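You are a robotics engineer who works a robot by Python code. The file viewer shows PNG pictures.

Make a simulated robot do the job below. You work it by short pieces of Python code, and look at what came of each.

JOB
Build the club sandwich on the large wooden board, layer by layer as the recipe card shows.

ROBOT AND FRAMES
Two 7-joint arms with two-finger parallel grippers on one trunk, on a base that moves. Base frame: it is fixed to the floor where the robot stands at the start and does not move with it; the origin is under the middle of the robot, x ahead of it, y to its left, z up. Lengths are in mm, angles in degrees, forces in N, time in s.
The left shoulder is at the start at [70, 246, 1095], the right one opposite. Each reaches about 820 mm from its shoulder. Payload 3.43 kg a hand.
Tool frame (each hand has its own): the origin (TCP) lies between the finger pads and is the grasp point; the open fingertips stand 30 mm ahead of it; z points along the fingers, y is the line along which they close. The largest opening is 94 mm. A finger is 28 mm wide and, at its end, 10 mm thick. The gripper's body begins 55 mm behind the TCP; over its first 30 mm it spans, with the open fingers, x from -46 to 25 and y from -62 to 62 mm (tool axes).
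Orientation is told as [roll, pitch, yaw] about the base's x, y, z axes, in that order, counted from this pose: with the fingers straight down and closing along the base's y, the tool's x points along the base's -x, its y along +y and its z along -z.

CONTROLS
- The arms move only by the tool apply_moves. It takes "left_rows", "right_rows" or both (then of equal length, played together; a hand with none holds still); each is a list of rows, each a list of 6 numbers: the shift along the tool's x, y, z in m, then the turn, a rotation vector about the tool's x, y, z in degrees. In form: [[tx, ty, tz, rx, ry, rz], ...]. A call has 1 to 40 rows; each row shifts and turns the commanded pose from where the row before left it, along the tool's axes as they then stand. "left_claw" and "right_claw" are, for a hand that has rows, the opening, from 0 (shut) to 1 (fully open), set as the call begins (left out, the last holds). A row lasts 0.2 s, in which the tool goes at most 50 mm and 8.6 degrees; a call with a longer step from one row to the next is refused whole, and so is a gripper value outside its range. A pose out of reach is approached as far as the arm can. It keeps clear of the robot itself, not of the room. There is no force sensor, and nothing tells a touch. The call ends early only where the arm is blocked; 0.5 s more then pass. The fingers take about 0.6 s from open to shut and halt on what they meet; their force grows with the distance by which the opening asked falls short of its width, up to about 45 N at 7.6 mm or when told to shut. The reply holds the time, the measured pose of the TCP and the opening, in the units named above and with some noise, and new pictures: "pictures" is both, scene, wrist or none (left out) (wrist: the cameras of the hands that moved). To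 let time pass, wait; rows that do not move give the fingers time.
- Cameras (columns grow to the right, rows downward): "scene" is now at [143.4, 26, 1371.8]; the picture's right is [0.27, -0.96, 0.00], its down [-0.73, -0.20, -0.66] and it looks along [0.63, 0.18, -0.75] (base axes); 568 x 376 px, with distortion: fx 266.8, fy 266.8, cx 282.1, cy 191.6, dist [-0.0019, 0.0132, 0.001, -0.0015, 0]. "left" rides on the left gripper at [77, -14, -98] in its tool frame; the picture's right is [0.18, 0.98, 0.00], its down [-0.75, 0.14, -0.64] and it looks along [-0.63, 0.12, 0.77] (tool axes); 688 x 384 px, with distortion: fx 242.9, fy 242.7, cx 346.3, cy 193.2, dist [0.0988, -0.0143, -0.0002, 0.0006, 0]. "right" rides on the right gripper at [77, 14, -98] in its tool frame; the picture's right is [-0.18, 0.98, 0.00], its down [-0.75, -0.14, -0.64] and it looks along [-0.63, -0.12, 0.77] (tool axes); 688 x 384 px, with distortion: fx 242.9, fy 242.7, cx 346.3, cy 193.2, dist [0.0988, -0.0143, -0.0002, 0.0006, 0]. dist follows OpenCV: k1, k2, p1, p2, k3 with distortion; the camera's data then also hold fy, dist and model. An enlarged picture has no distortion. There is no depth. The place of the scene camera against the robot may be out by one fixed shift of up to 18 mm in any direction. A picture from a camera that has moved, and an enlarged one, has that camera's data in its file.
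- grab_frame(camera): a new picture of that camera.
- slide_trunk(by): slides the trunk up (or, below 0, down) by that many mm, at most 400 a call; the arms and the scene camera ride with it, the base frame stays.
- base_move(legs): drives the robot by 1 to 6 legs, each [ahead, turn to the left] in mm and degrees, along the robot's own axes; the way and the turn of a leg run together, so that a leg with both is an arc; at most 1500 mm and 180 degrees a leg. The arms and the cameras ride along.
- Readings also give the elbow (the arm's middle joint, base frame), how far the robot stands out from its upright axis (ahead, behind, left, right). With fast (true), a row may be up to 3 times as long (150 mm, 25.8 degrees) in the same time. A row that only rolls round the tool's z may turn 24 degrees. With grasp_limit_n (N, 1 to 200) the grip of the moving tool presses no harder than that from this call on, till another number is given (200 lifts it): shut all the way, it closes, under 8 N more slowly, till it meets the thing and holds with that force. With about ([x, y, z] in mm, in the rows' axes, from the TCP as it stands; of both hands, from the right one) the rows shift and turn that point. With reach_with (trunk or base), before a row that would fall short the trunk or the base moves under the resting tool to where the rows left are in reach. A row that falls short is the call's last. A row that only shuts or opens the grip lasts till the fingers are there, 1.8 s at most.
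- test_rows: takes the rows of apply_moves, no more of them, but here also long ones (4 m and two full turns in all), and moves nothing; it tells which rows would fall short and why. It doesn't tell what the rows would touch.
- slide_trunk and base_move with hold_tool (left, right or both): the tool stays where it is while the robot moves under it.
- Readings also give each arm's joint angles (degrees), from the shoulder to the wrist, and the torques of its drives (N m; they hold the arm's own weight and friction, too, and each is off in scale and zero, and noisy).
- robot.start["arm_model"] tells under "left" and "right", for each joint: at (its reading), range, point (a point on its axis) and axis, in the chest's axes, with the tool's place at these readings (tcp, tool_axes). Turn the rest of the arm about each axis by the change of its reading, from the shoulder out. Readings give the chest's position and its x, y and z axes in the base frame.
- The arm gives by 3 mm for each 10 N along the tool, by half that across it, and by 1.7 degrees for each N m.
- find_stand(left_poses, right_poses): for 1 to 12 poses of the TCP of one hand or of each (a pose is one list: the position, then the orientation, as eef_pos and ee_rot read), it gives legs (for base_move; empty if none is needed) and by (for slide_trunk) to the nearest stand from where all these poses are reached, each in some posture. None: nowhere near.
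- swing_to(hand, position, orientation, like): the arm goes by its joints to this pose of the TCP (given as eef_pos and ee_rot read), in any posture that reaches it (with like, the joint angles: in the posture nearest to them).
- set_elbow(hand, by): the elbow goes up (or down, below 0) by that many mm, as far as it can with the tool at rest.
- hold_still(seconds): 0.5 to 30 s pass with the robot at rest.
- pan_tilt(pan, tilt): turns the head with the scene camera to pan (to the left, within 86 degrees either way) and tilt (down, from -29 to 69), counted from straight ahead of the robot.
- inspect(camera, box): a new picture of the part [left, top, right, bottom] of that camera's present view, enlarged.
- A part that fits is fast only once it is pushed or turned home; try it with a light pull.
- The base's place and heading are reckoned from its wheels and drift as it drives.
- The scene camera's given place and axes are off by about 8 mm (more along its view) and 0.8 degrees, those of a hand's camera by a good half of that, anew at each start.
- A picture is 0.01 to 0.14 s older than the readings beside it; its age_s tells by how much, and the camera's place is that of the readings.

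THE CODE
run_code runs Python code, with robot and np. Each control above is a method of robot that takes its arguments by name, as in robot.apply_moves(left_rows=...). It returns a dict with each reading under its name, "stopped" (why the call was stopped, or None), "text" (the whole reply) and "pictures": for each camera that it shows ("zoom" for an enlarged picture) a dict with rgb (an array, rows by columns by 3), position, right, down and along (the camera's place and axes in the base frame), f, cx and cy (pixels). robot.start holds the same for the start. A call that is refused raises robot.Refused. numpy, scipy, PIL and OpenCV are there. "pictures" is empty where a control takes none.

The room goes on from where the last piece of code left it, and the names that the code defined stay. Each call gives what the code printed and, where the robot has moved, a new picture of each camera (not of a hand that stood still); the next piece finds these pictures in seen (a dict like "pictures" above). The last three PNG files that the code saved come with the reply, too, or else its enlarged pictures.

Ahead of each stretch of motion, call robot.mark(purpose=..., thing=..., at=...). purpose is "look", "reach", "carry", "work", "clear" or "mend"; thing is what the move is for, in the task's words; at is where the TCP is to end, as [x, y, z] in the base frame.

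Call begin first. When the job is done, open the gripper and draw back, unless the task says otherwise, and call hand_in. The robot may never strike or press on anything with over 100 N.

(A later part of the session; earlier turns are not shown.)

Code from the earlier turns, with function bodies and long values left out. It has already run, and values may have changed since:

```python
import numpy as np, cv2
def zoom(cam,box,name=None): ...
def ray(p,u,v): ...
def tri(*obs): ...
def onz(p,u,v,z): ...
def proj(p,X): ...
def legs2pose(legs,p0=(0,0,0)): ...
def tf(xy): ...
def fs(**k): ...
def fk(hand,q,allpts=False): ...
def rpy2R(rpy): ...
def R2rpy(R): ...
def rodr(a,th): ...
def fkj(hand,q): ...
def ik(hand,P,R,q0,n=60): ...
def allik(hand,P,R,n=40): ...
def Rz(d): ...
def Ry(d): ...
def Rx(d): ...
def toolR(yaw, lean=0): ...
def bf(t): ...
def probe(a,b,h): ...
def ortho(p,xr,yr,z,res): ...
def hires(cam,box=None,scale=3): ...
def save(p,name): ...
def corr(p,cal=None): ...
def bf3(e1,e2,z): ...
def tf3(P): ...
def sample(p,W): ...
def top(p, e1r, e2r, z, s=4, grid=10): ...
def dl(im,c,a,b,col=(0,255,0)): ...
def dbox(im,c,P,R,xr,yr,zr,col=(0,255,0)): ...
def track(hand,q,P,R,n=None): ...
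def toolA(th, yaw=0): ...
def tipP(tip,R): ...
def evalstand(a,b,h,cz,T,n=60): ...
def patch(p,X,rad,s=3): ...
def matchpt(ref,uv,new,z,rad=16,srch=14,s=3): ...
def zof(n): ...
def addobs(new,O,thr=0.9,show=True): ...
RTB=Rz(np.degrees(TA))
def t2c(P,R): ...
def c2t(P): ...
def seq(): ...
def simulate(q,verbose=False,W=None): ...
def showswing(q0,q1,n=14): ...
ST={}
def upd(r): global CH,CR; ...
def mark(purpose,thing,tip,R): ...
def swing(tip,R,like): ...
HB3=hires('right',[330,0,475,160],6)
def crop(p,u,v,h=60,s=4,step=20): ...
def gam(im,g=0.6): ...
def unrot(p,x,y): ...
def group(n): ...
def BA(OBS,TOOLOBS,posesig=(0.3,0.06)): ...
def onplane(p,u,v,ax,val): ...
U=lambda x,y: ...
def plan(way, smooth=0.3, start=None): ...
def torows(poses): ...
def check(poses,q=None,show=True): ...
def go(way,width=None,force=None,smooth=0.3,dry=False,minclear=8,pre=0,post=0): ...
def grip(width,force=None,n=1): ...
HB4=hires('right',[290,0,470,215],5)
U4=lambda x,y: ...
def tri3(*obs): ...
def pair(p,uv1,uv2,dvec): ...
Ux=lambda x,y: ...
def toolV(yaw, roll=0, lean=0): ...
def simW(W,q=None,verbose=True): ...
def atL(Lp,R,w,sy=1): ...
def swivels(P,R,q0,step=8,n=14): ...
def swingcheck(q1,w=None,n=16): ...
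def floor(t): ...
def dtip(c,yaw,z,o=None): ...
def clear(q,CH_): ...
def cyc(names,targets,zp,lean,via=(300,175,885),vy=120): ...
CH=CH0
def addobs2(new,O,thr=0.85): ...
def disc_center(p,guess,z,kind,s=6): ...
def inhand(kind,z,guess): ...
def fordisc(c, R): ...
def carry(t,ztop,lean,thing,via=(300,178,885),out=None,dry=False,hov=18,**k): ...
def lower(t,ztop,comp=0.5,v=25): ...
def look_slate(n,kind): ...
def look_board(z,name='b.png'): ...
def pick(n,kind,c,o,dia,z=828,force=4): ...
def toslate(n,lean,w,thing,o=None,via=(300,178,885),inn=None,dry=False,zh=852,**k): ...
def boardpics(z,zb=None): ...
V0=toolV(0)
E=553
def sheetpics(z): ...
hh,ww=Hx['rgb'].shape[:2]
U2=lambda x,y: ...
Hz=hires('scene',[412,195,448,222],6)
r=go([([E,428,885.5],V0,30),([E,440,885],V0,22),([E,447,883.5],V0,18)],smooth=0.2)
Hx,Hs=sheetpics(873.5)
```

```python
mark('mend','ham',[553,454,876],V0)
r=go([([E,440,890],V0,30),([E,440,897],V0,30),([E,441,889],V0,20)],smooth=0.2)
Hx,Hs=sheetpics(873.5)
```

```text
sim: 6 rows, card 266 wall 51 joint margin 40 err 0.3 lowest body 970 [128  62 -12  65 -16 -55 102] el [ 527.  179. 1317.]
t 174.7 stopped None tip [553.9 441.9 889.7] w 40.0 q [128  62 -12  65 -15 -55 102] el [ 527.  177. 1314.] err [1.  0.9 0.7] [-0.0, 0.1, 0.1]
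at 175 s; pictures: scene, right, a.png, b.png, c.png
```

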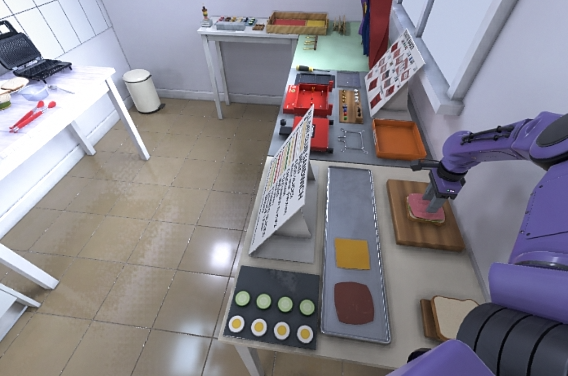

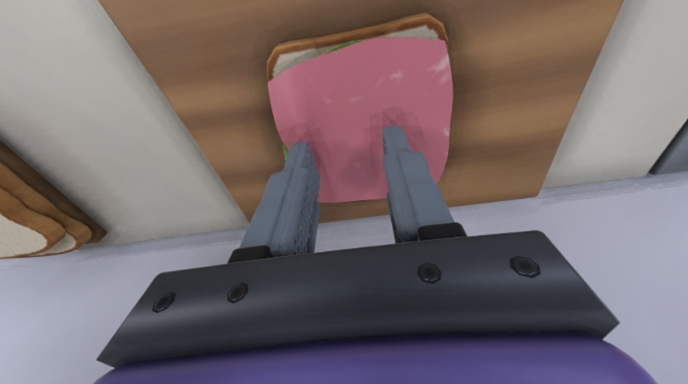

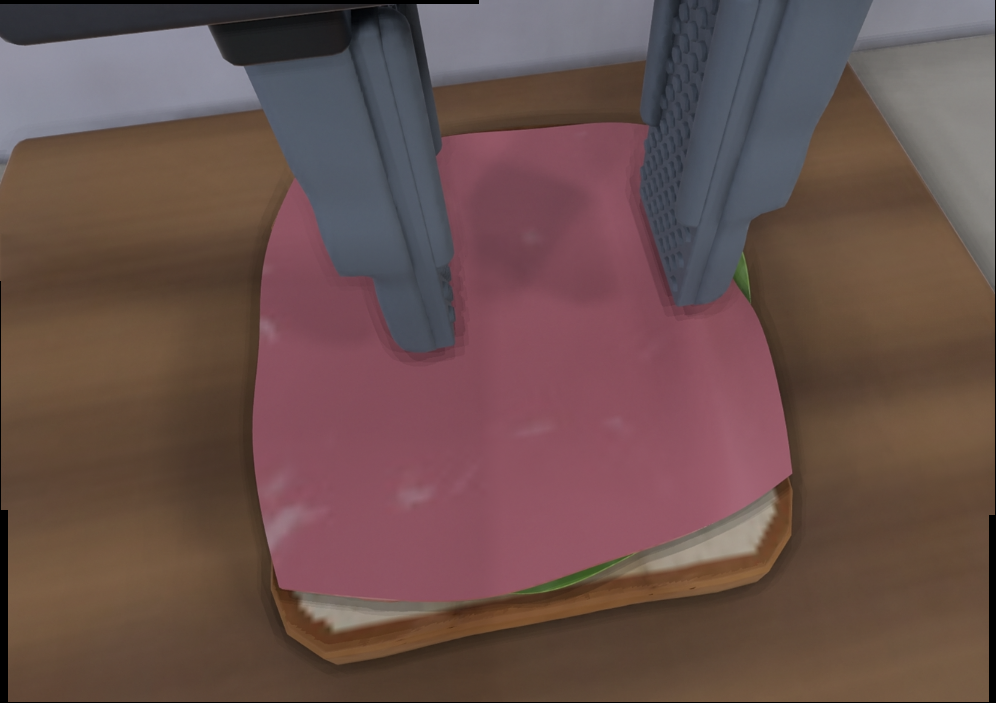

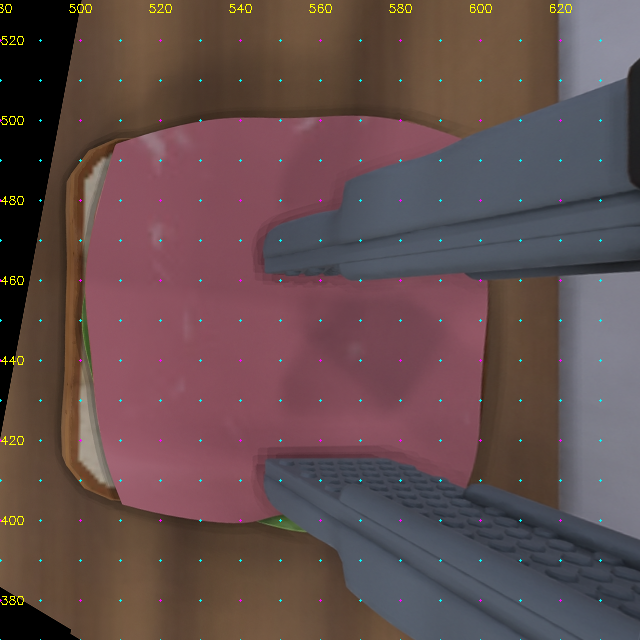

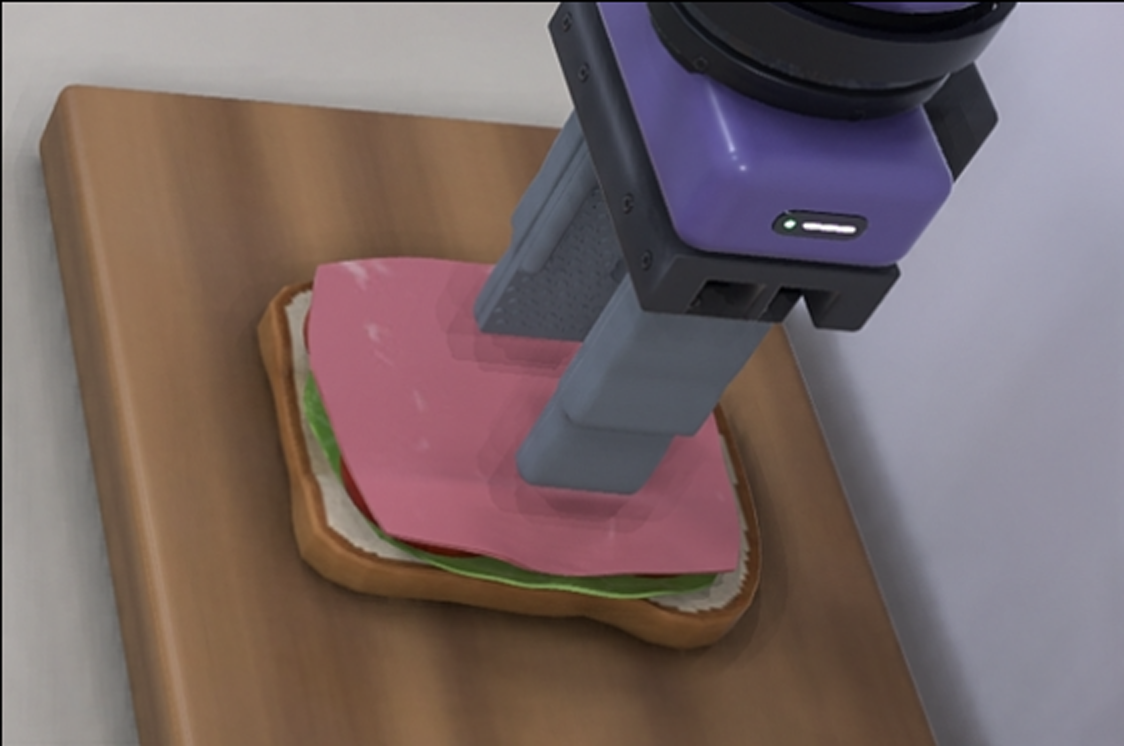

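```python
STACK=876
A20=toolA(20);hov=atL([470,117,862],A20,40);print(hov)
B2=[('pick',atL([516,117,842.5],A20,40),A20),('lift',[545,135,965],toolA(8)),('over',[592,450,1005],toolA(8)),('down',[592,450,980],toolA(8)),('lay',[509,450,910],toolA(25)),('rel',atL([478,450,895],toolA(65),50),toolA(65))]
SWb=swivels(tipP(hov,A20),A20,[105,8,4,120,-33,-96,134],step=6,n=4)
for q in SWb:
    print(np.round(q).astype(int),np.round(clear(q,CH)[2]),simW(B2,q,False)[0]);o=swingcheck(q)
print(simW([('up',[540,430,915],toolV(10)),('mid',[480,260,920],toolV(55,-30)),('hov',hov,A20)]+B2))
```

```text
[476.8 117.  880.8]
[100 -12  -8 118 -33 -59 112] [ 178.  126. 1279.] [ 76.3 143.2  10.9   0.3]
swing: card 40 wall 50 max tilt 70; height over things [13  9  6  0 21 14 15  8  1 -4 -7 -8 -7 -4  2 10 20]
[101  -6  -5 118 -38 -64 118] [ 200.  147. 1283.] [ 73.9 143.2  17.3   0.3]
swing: card 46 wall 50 max tilt 70; height over things [13  8  1 -2 19 12 14  7  1 -3 -6 -7 -5 -2  3 11 20]
[101   1  -2 118 -42 -71 124] [ 225.  166. 1285.] [ 74.5 143.2  18.2   0.3]
swing: card 55 wall 50 max tilt 70; height over things [13  7 -1 -5 12  9  3  6  1 -3 -5 -5 -3  0  5 12 20]
[101   8   1 118 -46 -77 129] [ 253.  184. 1285.] [ 79.2 134.8  18.2   0.3]
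swing: card 65 wall 50 max tilt 70; height over things [ 13   5  -3  -8 -15   6   1  -4   0  -3  -4  -4  -2   2   7  13  20]
[101  15   5 118 -49 -85 134] [ 283.  198. 1282.] [ 86.9 117.8  18.2   0.3]
swing: card 74 wall 50 max tilt 70; height over things [ 13   3  -6 -12   5  -2  -3   2  -1  -3  -3  -2   0   4   9  14  20]
[100  22   8 118 -51 -92 139] [ 314.  209. 1276.] [ 97.2 101.8  18.2   0.3]
swing: card 85 wall 50 max tilt 70; height over things [ 13   2  -9 -16   1  -5  -6   0  -3  -3  -3  -1   2   6  10  15  20]
[  99   28   12  118  -52 -100  143] [ 345.  216. 1268.] [97.2 88.1 18.2  0.3]
swing: card 97 wall 50 max tilt 70; height over things [ 13   0 -12 -20  -2  -9   0  -3  -4  -4  -2   0   4   8  12  16  20]
[  97   35   16  118  -53 -108  147] [ 375.  219. 1258.] [97.2 77.5 18.2  0.3]
swing: card 107 wall 50 max tilt 70; height over things [ 13  -2 -15   2  -6  -9  -3  -5  -5  -4  -2   1 -19 -16  14  17  20]
[  94   41   21  118  -53 -116  152] [ 403.  219. 1247.] [97.1 69.6 18.2  0.3]
swing: card 111 wall 50 max tilt 70; height over things [ 13  -4 -18  -2 -10  -2  -6  -7  -6  -4  -1   3 -18 -15 -12  18  20]
up         [140  60 -19  73 -19 -55  97] card,wall [246.  54.] el [ 533.  167. 1344.] err 0.0
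mid        [139  39 -19 107 -35 -61  92] card,wall [152.  77.] el [ 447.  173. 1405.] err 0.0
hov        [101  -1  -2 118 -41 -69 123] card,wall [ 70. 173.] el [ 219.  162. 1285.] err 0.0
pick       [ 96   2  -7 117 -49 -63 124] card,wall [ 74. 198.] el [ 232.  172. 1257.] err 0.0
lift       [107  -1 -13 126 -42 -73 120] card,wall [ 83. 190.] el [ 226.  162. 1315.] err 0.0
over       [ 99  24 -21  62 -40 -91  76] card,wall [ 90. 143.] el [ 340.  215. 1273.] err 0.0
down       [ 94  24 -19  57 -39 -92  77] card,wall [137. 143.] el [ 342.  215. 1249.] err 0.0
lay        [ 93  23  -9  53 -34 -87  73] card,wall [ 94. 164.] el [ 330.  213. 1240.] err 0.3
rel        [119  46  -4  71 -40 -62  50] card,wall [106. 148.] el [ 447.  205. 1331.] err 0.0
(array([70.3, 54.3, 18.2,  0.3]), array([119.4,  45.5,  -3.6,  70.8, -39.8, -62.2,  50. ]))
at 175 s; pictures: none, as the robot has not moved
```

```python
mark('reach','bread',atL([516,117,842.5],A20,40),A20)
r=go([([545,435,915],toolV(5),90),([480,260,922],toolV(55,-30),190),(hov+[-5,5,15],A20,170),(hov,A20,70)],smooth=0.45)
HB5=hires('right',[290,0,490,215],5);save(np.rot90(HB5['rgb'],-1).copy(),'a.png')
HS8=hires('scene',[400,280,480,350],6);save(HS8,'b.png')
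```

```text
sim: 20 rows, card 68 wall 52 joint margin 23 err 0.3 lowest body 863 [101   0  -2 118 -41 -69 123] el [ 220.  163. 1285.]
t 179.2 stopped None tip [478.4 117.  879.7] w 40.0 q [101   0  -2 118 -42 -70 124] el [ 222.  165. 1286.] err [ 1.5 -0.1 -1.1] [-0.0, 0.0, 0.1]
at 179 s; pictures: scene, right, a.png, b.png
```

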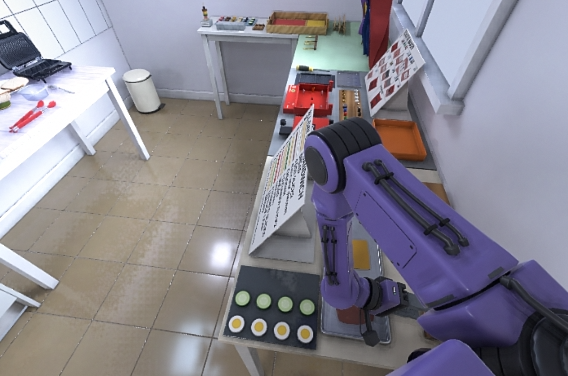

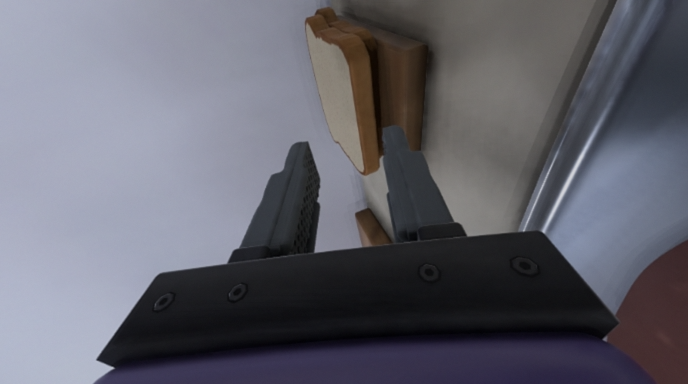

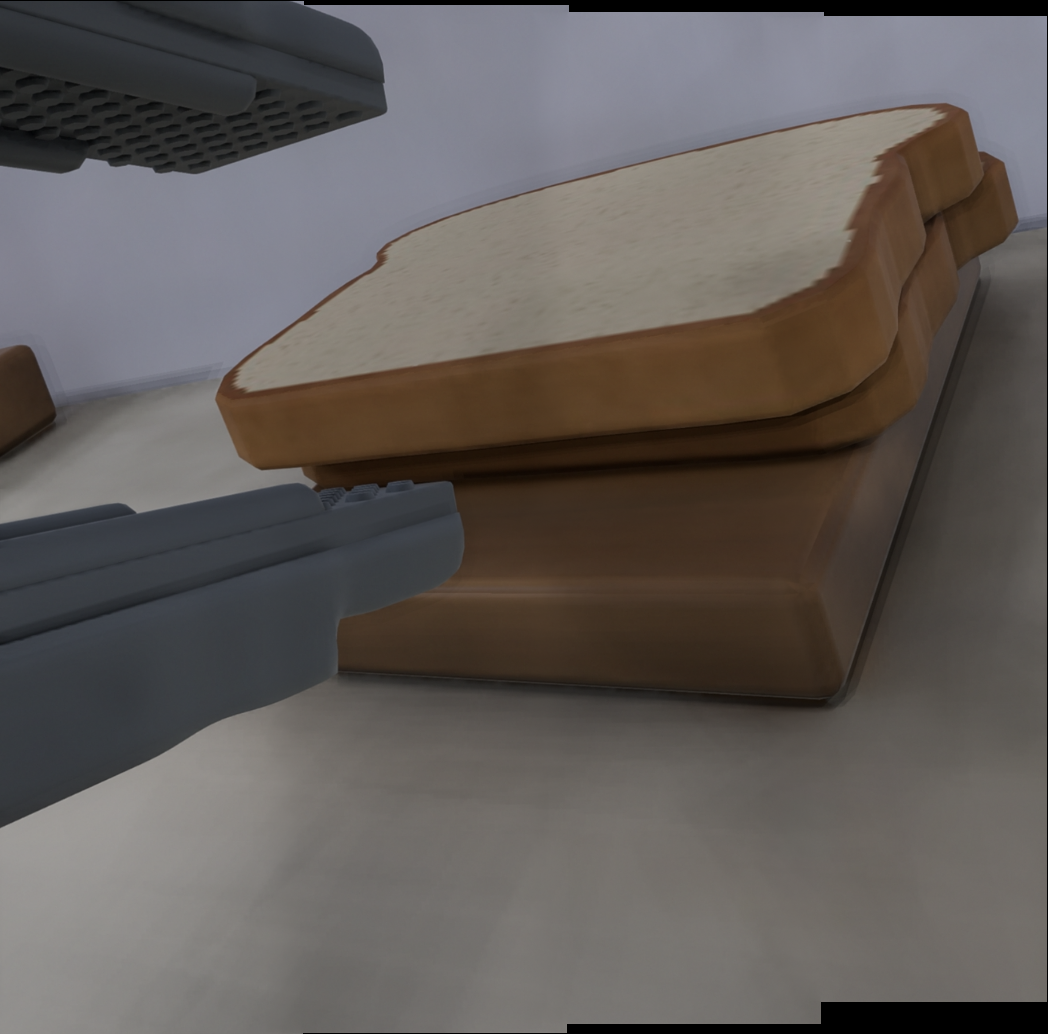

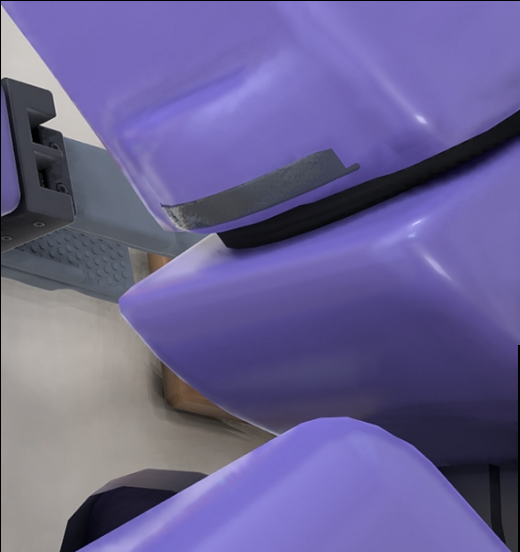

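```python
U5=lambda x,y:unrot(HB5,x,y)
print('s2 bottom near',tri3((HB5,*U5(795,415)),(HB4,*U4(812,529))),tri3((HB5,*U5(795,415)),(HB3,*U(735,591))))
print('s2 bottom far',tri3((HB5,*U5(262,469)),(HB4,*U4(277,567))))
print('sb foot',tri3((HB5,*U5(832,706)),(HB4,*U4(838,806)),(HB3,*U(775,849))))
print('sb top',tri3((HB5,*U5(808,586)),(HB4,*U4(815,680)),(HB3,*U(748,762))))
print('lobe2',tri3((HB5,*U5(948,104)),(HB4,*U4(990,298)),(HB3,*U(843,205))))
for z in (860,861,862): print('top edge',z,[onplane(HB5,*U5(*xy),2,z) for xy in [(755,318),(500,361),(245,396)]])
for z in (847,848): print('bottom edge',z,[onplane(HB5,*U5(*xy),2,z) for xy in [(795,415),(520,442),(262,469)]])
for z in (834,835): print('s3 bottom',z,[onplane(HB5,*U5(*xy),2,z) for xy in [(850,449),(600,467)]])
# finger profile in the tool frame (camera-side face, x=+13.5)
c5=corr(HB5);Pm,Rm=bf3(*ST['P']),RTB@ST['R']
for xy in [(452,482),(458,512),(464,545),(455,570),(425,592),(340,618),(338,674),(225,717),(100,778),(310,484)]:
    o,d=ray(c5,*U5(*xy));o=Rm.T@(o-Pm);d=Rm.T@d;X=o+d*(13.5-o[0])/d[0];print(xy,'below pad %.1f back %.1f'%(X[1]-20,30-X[2]))
save(top(HB5,(480,640),(50,190),861,4),'a.png')
```

```text
s2 bottom near (array([514. ,  78. , 846.8]), [0.8, 0.8]) (array([508.1,  76.5, 849.2]), [0.5, 0.5])
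s2 bottom far (array([519.5, 162.1, 845.7]), [1.0, 1.0])
sb foot (array([492.8,  78. , 820.3]), [0.9, 0.7, 0.4])
sb top (array([490.8,  77. , 835.7]), [1.2, 0.5, 0.8])
lobe2 (array([607. ,  61.2, 862.8]), [0.8, 0.2, 0.9])
top edge 860 [array([514.5,  78.6, 860. ]), array([513.6, 111.6, 860. ]), array([516.5, 157. , 860. ])]
top edge 861 [array([511.4,  78. , 861. ]), array([510.5, 110.3, 861. ]), array([513.4, 154.8, 861. ])]
top edge 862 [array([508.3,  77.3, 862. ]), array([507.5, 108.9, 862. ]), array([510.3, 152.6, 862. ])]
bottom edge 847 [array([513.6,  77.1, 847. ]), array([515. , 113.1, 847. ]), array([516.1, 158.5, 847. ])]
bottom edge 848 [array([511.1,  76.6, 848. ]), array([512.6, 112.1, 848. ]), array([513.6, 156.7, 848. ])]
s3 bottom 834 [array([531.1,  75.5, 834. ]), array([533.2, 110. , 834. ])]
s3 bottom 835 [array([528.8,  75.1, 835. ]), array([530.9, 109.1, 835. ])]
(452, 482) below pad 0.1 back -1.3
(458, 512) below pad 3.4 back -1.5
(464, 545) below pad 7.0 back -1.6
(455, 570) below pad 9.3 back 1.6
(425, 592) below pad 10.3 back 9.2
(340, 618) below pad 9.6 back 26.5
(338, 674) below pad 14.2 back 28.3
(225, 717) below pad 13.6 back 45.9
(100, 778) below pad 13.9 back 61.2
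(310, 484) below pad -2.9 back 28.1
at 179 s; pictures: a.png
```

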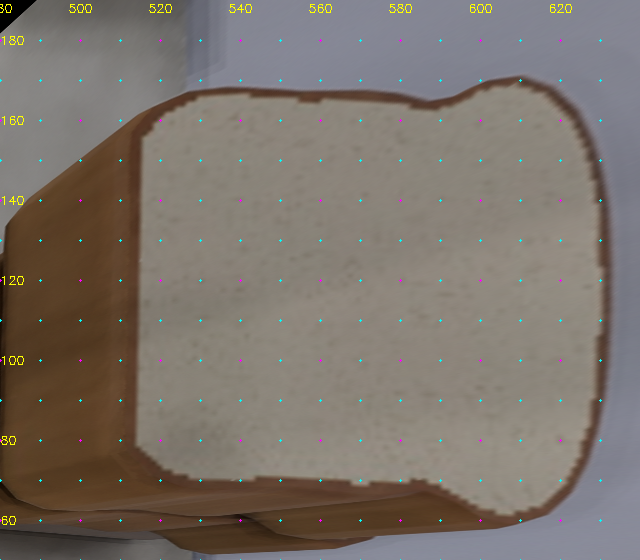

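```python
A13=toolA(13)
def Lp(): return ST['P']+30*ST['R'][:,2]+ST['w']/2*ST['R'][:,1]
r=go([(atL([486,117.5,847],A13,40),A13,50),(atL([501,117.5,845.5],A13,40),A13,35)],smooth=0.25)
print('Lp',Lp())
Hx=hires('right',[330,20,490,215],5);save(gam(np.rot90(Hx['rgb'],-1).copy(),0.7),'a.png')
```

```text
sim: 6 rows, card 63 wall 224 joint margin 22 err 0.1 lowest body 835 [ 92   0  -5 111 -39 -74 124] el [ 221.  165. 1239.]
t 180.8 stopped None tip [505.2 115.6 863.2] w 39.7 q [ 92  -1  -6 111 -39 -73 124] el [ 222.  163. 1240.] err [-0.3 -1.9 -1.7] [-0.1, 0.1, 0.1]
Lp [500.7 115.6 843.9]
at 181 s; pictures: scene, right, a.png
```

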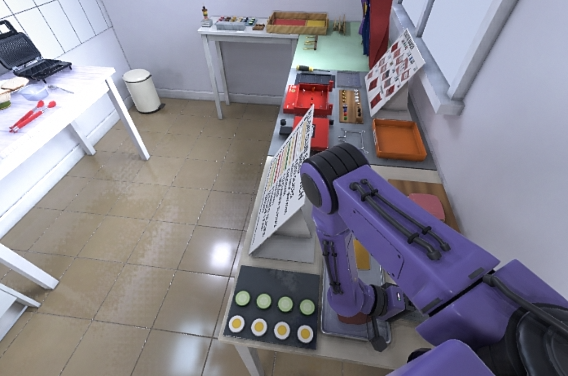

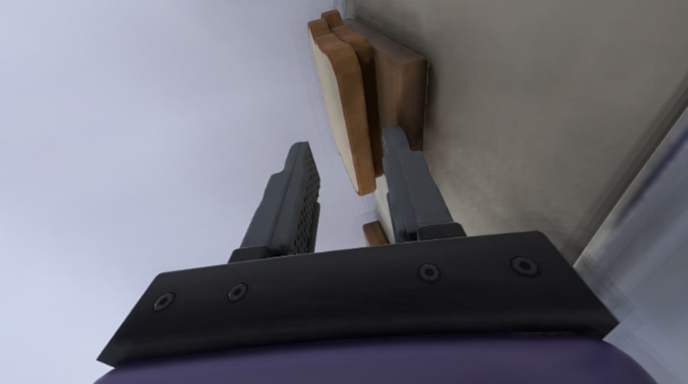

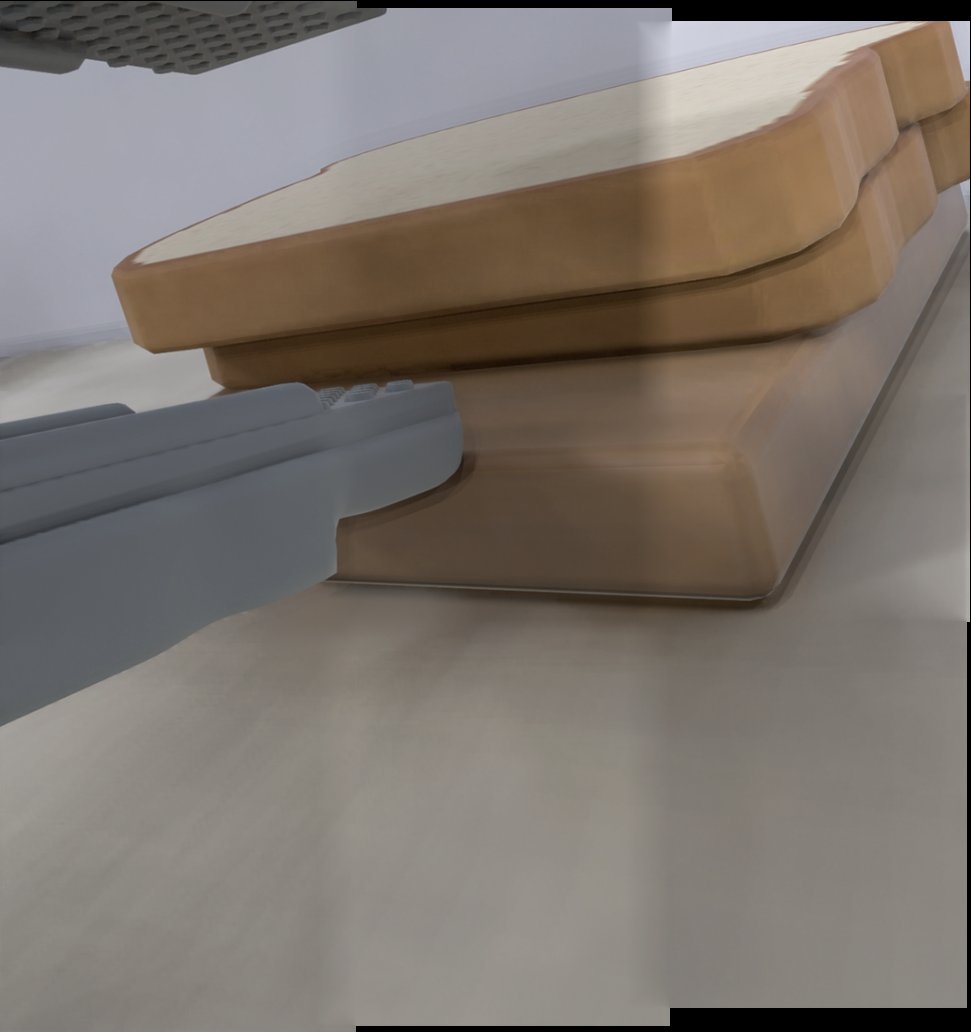

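```python
r=go([(atL([520,117.5,845.8],A13,40),A13,25)],smooth=0.25)
print('Lp',Lp())
Hx=hires('right',[330,20,490,215],5);save(gam(np.rot90(Hx['rgb'],-1).copy(),0.7),'a.png')
```

```text
sim: 6 rows, card 67 wall 205 joint margin 22 err 0.0 lowest body 835 [ 92   0  -7 112 -42 -70 124] el [ 225.  167. 1236.]
t 182.3 stopped None tip [525.2 117.5 866.2] w 39.7 q [ 91   1  -7 112 -43 -71 124] el [ 227.  168. 1236.] err [ 0.7 -0.1  1. ] [-0.0, 0.1, 0.2]
Lp [520.7 117.5 846.9]
at 182 s; pictures: scene, right, a.png
```

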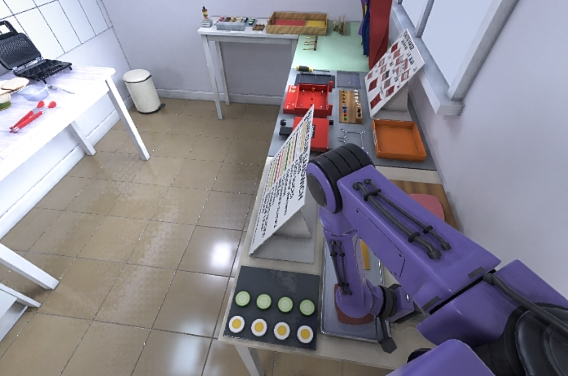

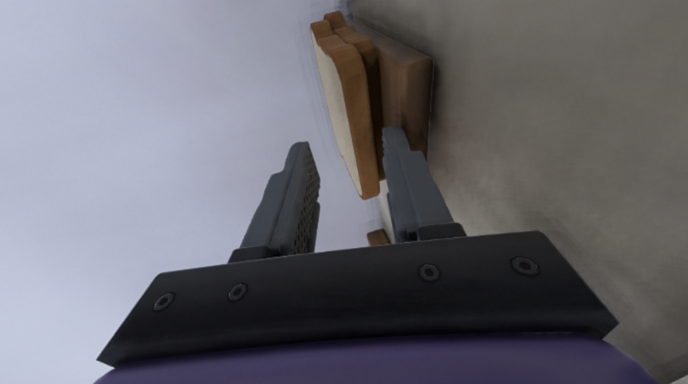

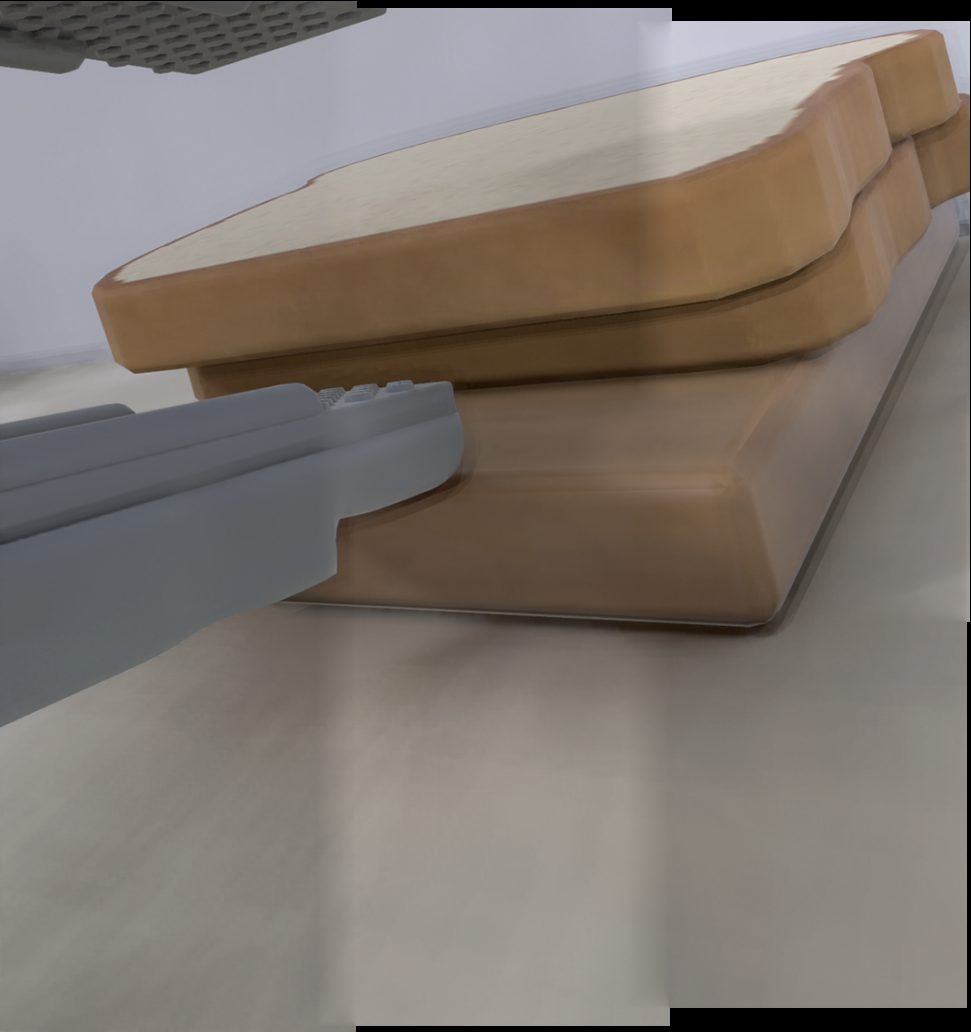

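```python
Ux=lambda x,y:unrot(Hx,x,y)
print('sb foot',onplane(Hx,*Ux(770,627),2,820.3),'was',onplane(HB5,*U5(832,706),2,820.3))
print('sb foot left',onplane(Hx,*Ux(300,603),2,820.3),'was',onplane(HB5,*U5(345,675),2,820.3))
print('sb top',onplane(Hx,*Ux(738,479),1,onplane(Hx,*Ux(770,627),2,820.3)[1]))
print('s2 bottom',[onplane(Hx,*Ux(*xy),2,848.7) for xy in [(715,300),(450,331),(135,373)]])
print('s2 pair',pair(Hx,Ux(715,300),Ux(135,373),[1,80,0]))
print('s3 bottom',[onplane(Hx,*Ux(*xy),2,835.5) for xy in [(800,357),(480,388)]])
Hz=hires('right',[330,0,500,110],5);save(gam(np.rot90(Hz['rgb'],-1).copy(),0.7),'a.png')
print(ST['r']['right_joint torques'])
```

```text
sb foot [518.   76.8 820.3] was [491.7  77.1 820.3]
sb foot left [520.4 130.  820.3] was [496.8 143.1 820.3]
sb top [520.3  76.8 834. ]
s2 bottom [array([530.9,  77.5, 848.7]), array([532.1, 106.9, 848.7]), array([531.1, 154.4, 848.7])]
s2 pair (array([535.1,  78.6, 847.6]), array([536.1, 158.6, 847.4]), array([0.2]))
s3 bottom [array([552.1,  75.8, 835.5]), array([551.8, 114.5, 835.5])]
[8.8, 0.52, -0.4, 2.94, 0.22, -0.3, -0.04]
at 182 s; pictures: a.png
```

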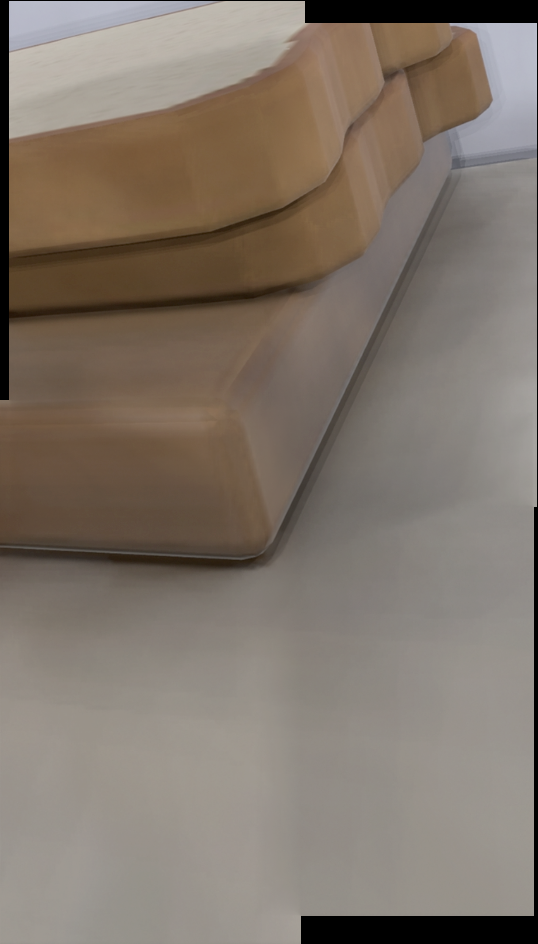

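```python
A8=toolA(8)
mark('mend','bread',atL([545,117.5,845.5],A8,40),A8)
r=go([(atL([525,117.5,847.3],toolA(11),40),toolA(11),15,12),(atL([531,117.5,846],A8,40),A8,15,12)],smooth=0.25)
print('Lp',Lp())
Hx=hires('right',[330,20,490,215],5);save(gam(np.rot90(Hx['rgb'],-1).copy(),0.7),'a.png')
```

```text
sim: 5 rows, card 66 wall 201 joint margin 23 err 0.0 lowest body 828 [ 87   0  -8 108 -39 -75 125] el [ 226.  164. 1216.]
t 183.6 stopped None tip [534.4 117.8 865.8] w 40.1 q [ 87   0  -8 108 -38 -75 125] el [ 223.  166. 1217.] err [0.7 0.3 0. ] [0.1, 0.0, 0.0]
Lp [531.6 117.9 846. ]
at 184 s; pictures: scene, right, a.png
```

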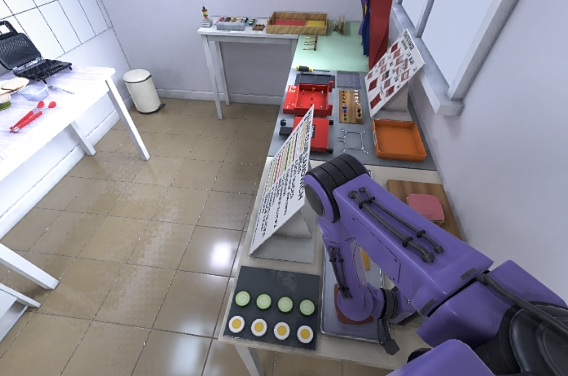

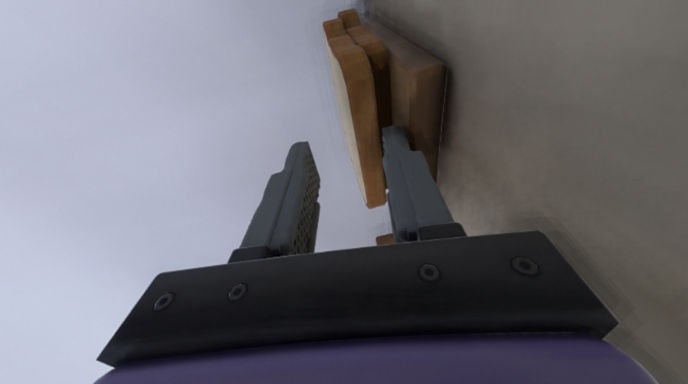

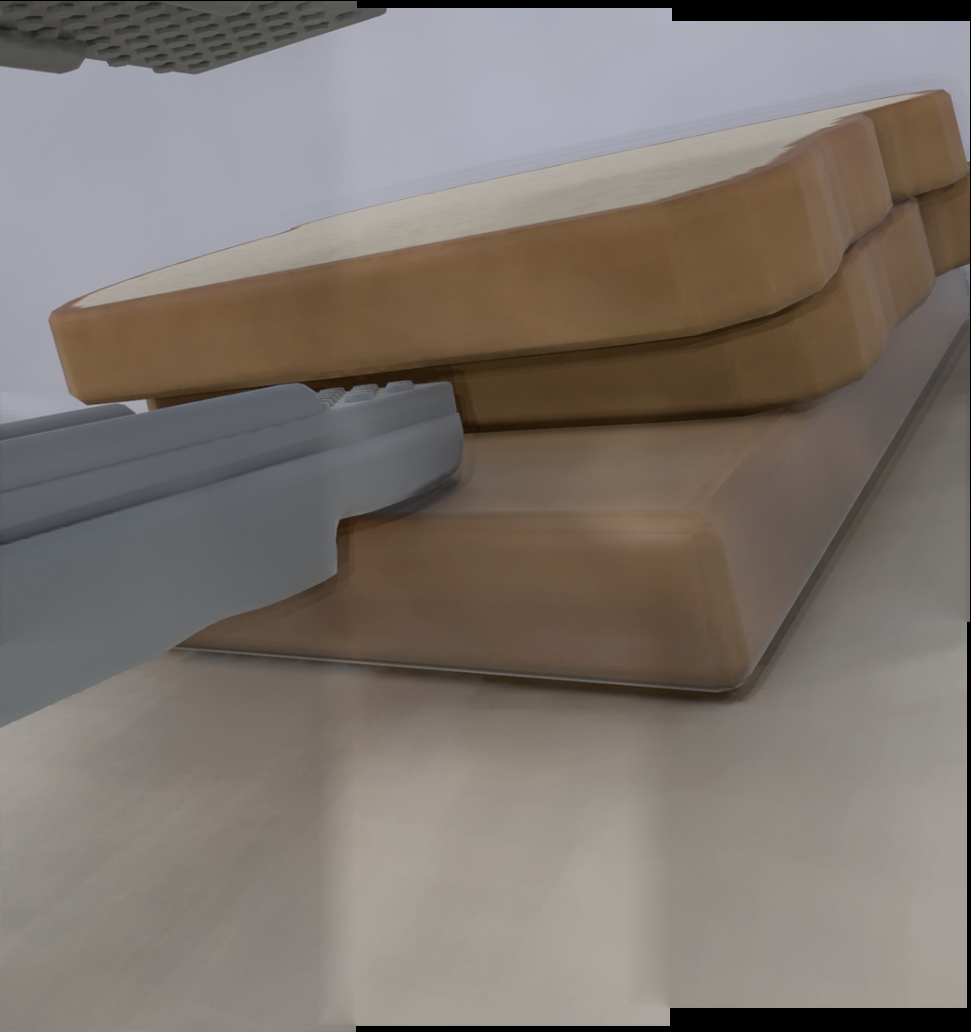

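```python
r=go([(atL([544,117.5,845.6],A8,40),A8,18)],smooth=0.25)
print('Lp',Lp())
Hx=hires('right',[330,20,500,225],5);save(gam(np.rot90(Hx['rgb'],-1).copy(),0.7),'a.png')
```

```text
sim: 5 rows, card 67 wall 188 joint margin 23 err 0.0 lowest body 828 [ 87   1  -9 108 -40 -73 124] el [ 229.  166. 1213.]
t 184.9 stopped None tip [545.5 116.5 865.4] w 39.5 q [ 87   1 -10 108 -40 -73 124] el [ 231.  168. 1214.] err [-1.3 -1.1  0. ] [0.1, 0.0, 0.1]
Lp [542.7 116.5 845.9]
at 185 s; pictures: scene, right, a.png
```

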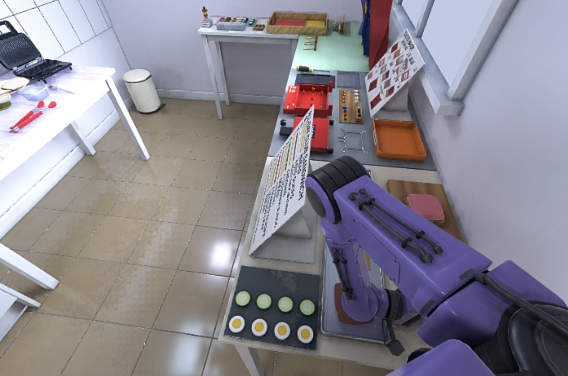

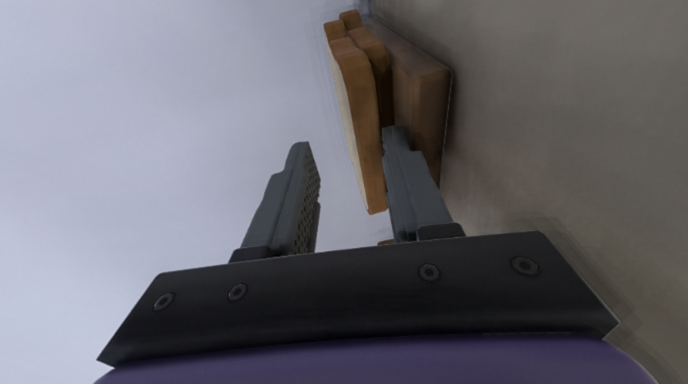

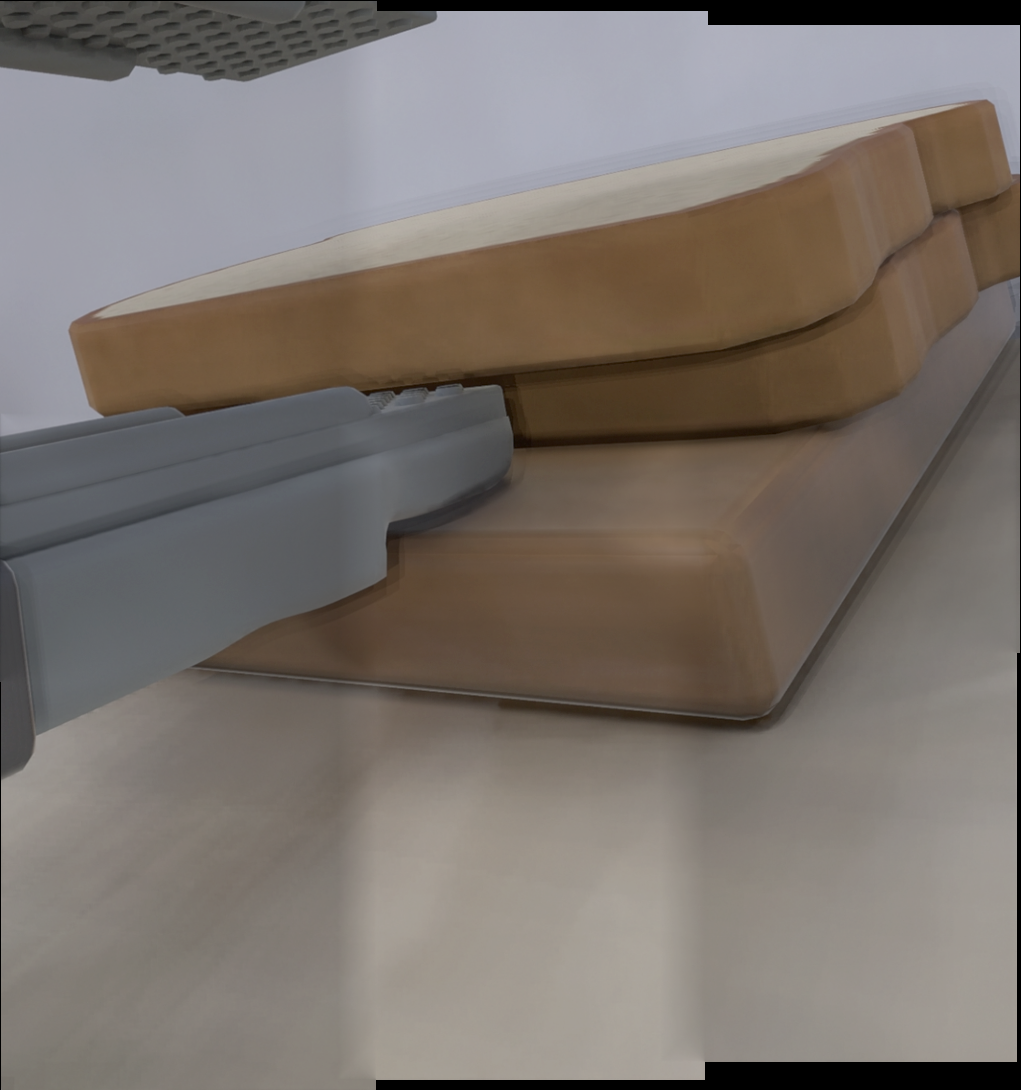

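```python
Ux=lambda x,y:unrot(Hx,x,y)
print('sb foot',onplane(Hx,*Ux(762,718),2,820.3),onplane(Hx,*Ux(200,668),2,820.3))
print('sb far foot',onplane(Hx,*Ux(1012,335),2,820.3))
print('s2 pair',pair(Hx,Ux(725,347),Ux(103,416),[1,80,0]))
print('s2 top pair',pair(Hx,Ux(700,207),Ux(98,320),[1,80,0]))
print('s3 bottom',[onplane(Hx,*Ux(*xy),2,835.5) for xy in [(815,425),(540,446)]])
Hz=hires('right',[345,0,400,45],6);save(gam(np.rot90(Hz['rgb'],-1).copy(),0.7),'a.png')
```

```text
sb foot [521.6  77.5 820.3] [523.8 138.5 820.3]
sb far foot [665.7  69.5 820.3]
s2 pair (array([536.7,  78. , 847.9]), array([537.6, 158. , 847.6]), array([0.3]))
s2 top pair (array([540.2,  78.3, 860.7]), array([541.1, 158.3, 860. ]), array([0.6]))
s3 bottom [array([554.9,  76.4, 835.5]), array([553.8, 105.8, 835.5])]
at 185 s; pictures: a.png
```

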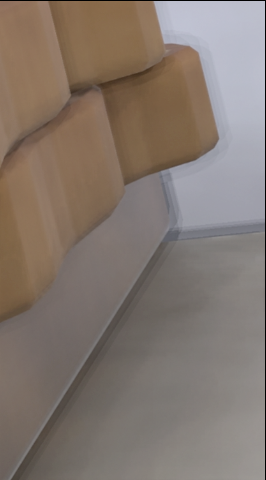

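```python
r=go([(atL([550,117.5,845.8],A8,40),A8,15)],smooth=0.2)
print('Lp',Lp())
Hx=hires('right',[330,20,500,225],5);Ux=lambda x,y:unrot(Hx,x,y);save(gam(np.rot90(Hx['rgb'],-1).copy(),0.7),'a.png')
```

```text
sim: 4 rows, card 69 wall 182 joint margin 24 err 0.0 lowest body 828 [ 86   1 -10 109 -41 -72 124] el [ 230.  166. 1211.]
t 185.9 stopped None tip [550.3 118.6 865.8] w 39.5 q [ 86   1 -10 109 -41 -73 124] el [ 228.  165. 1211.] err [-2.5  1.1  0.1] [0.1, -0.2, -0.0]
Lp [547.6 118.6 846.3]
at 186 s; pictures: scene, right, a.png
```

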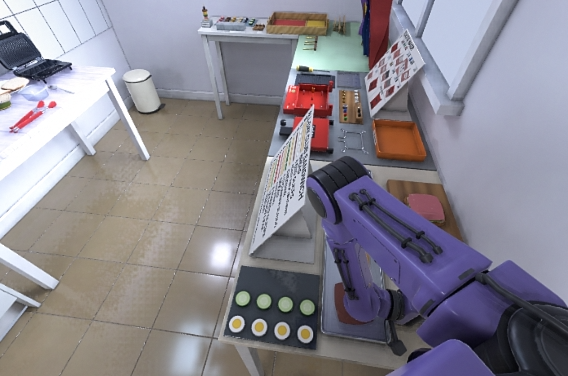

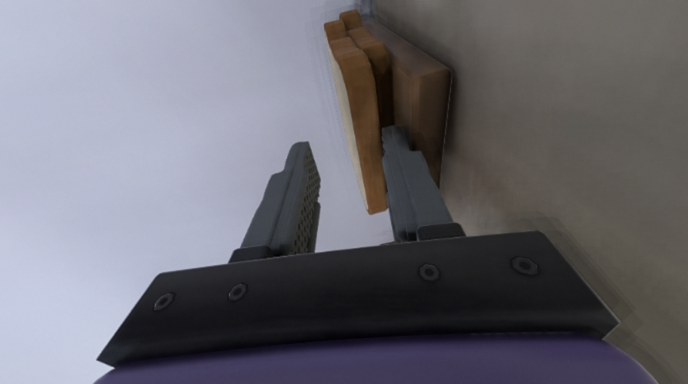

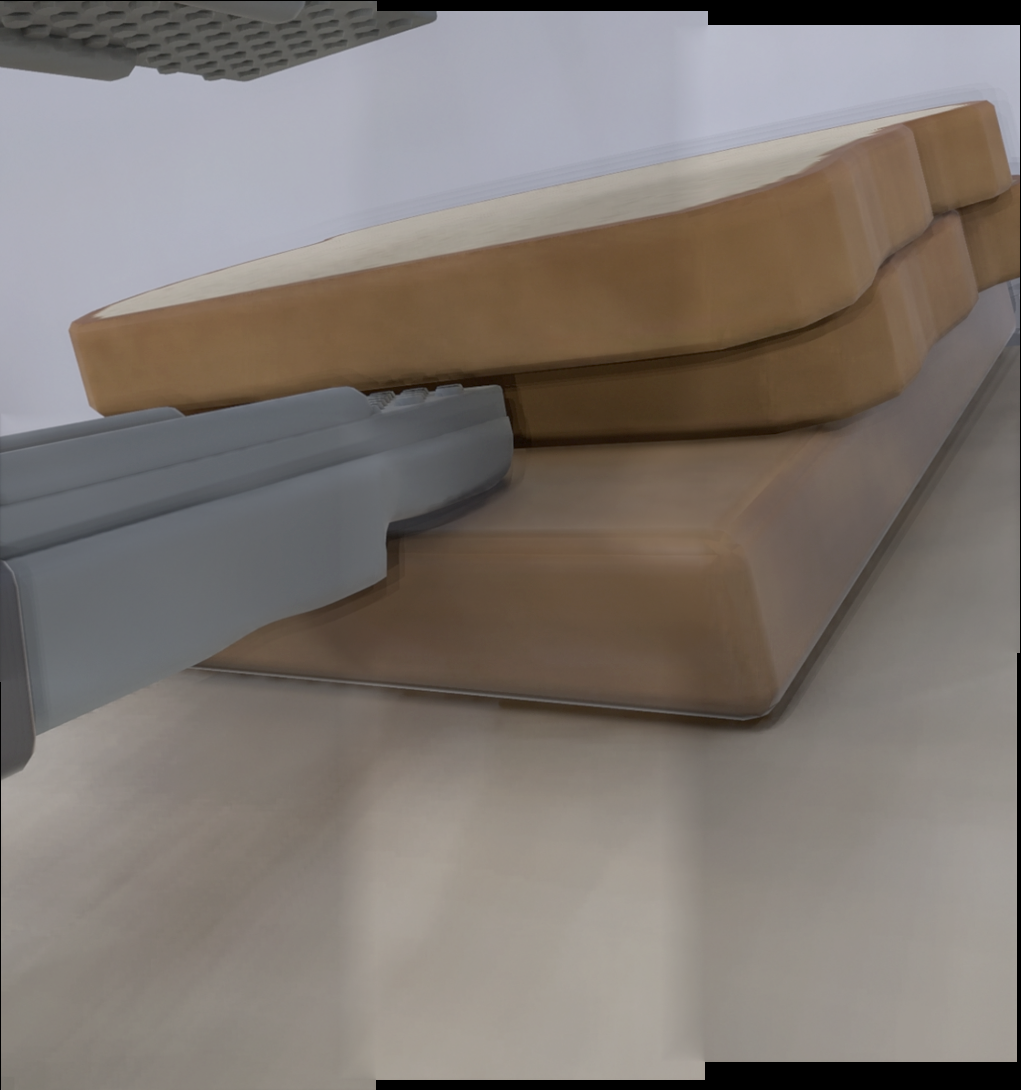

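```python
r=go([(atL([548,117.5,849],A8,40),A8,15)],smooth=0.1,width=6,force=5,post=4)
Hx=hires('right',[310,40,420,200],6);save(gam(np.rot90(Hx['rgb'],-1).copy(),0.7),'a.png')
```

```text
sim: 2 rows, card 70 wall 183 joint margin 24 err 0.0 lowest body 830 [ 87   1 -10 109 -41 -72 124] el [ 229.  166. 1215.]
t 187.6 stopped None tip [550.  118.9 866.4] w 14.6 q [ 87   1 -10 109 -40 -73 124] el [ 229.  168. 1210.] err [-0.8  1.4 -2.5] [-0.0, -0.2, -0.0]
at 188 s; pictures: scene, right, a.png
```

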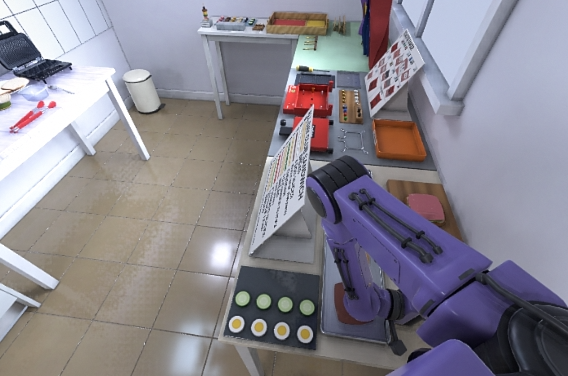

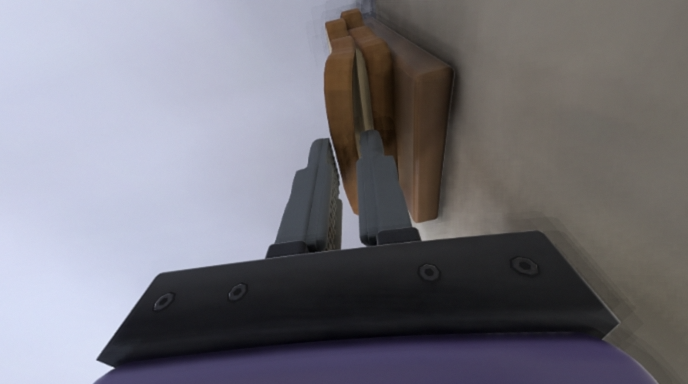

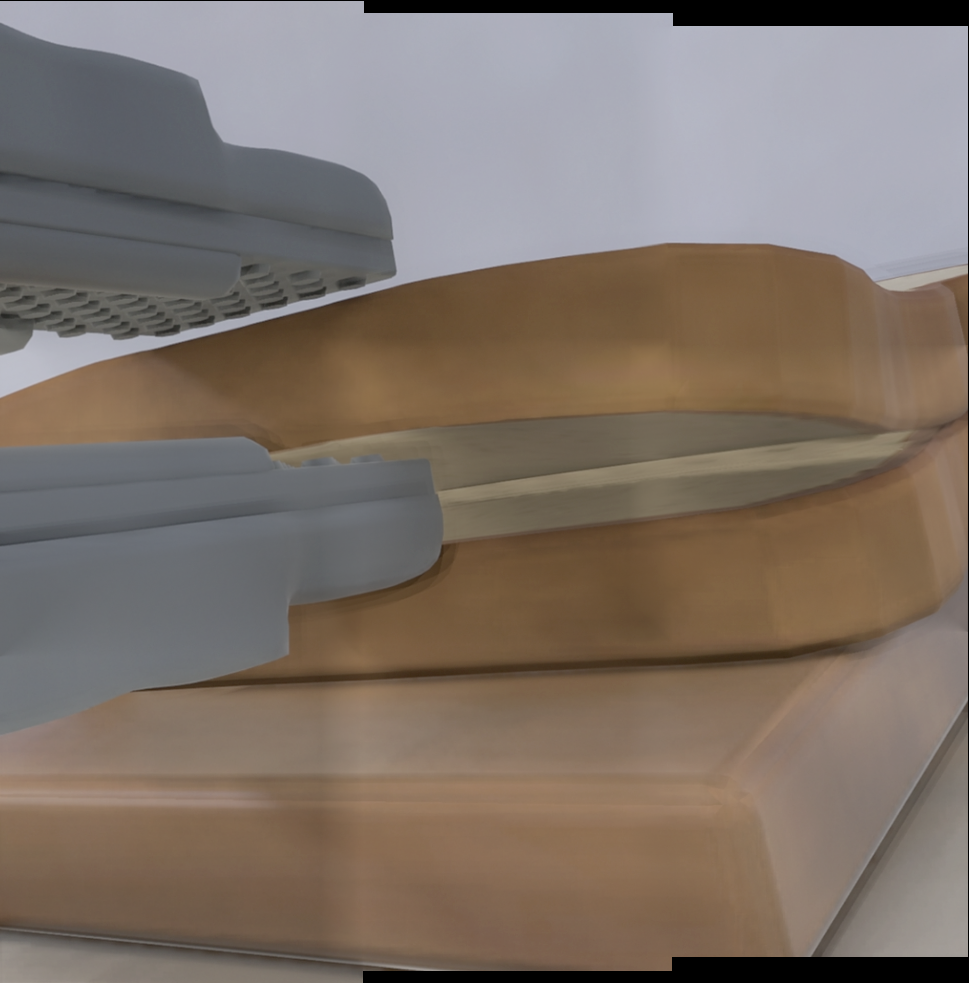

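```python
H=hires('right',[200,80,560,384],3); S=hires('scene',None,2)
from PIL import Image
Image.fromarray(H['rgb']).save('h.png');Image.fromarray(S['rgb']).save('s.png')
r=robot.grab_frame(camera='right'); print(r['text'][:1500])
```

```text
taken
at 188 s; pictures: h.png, s.png
```

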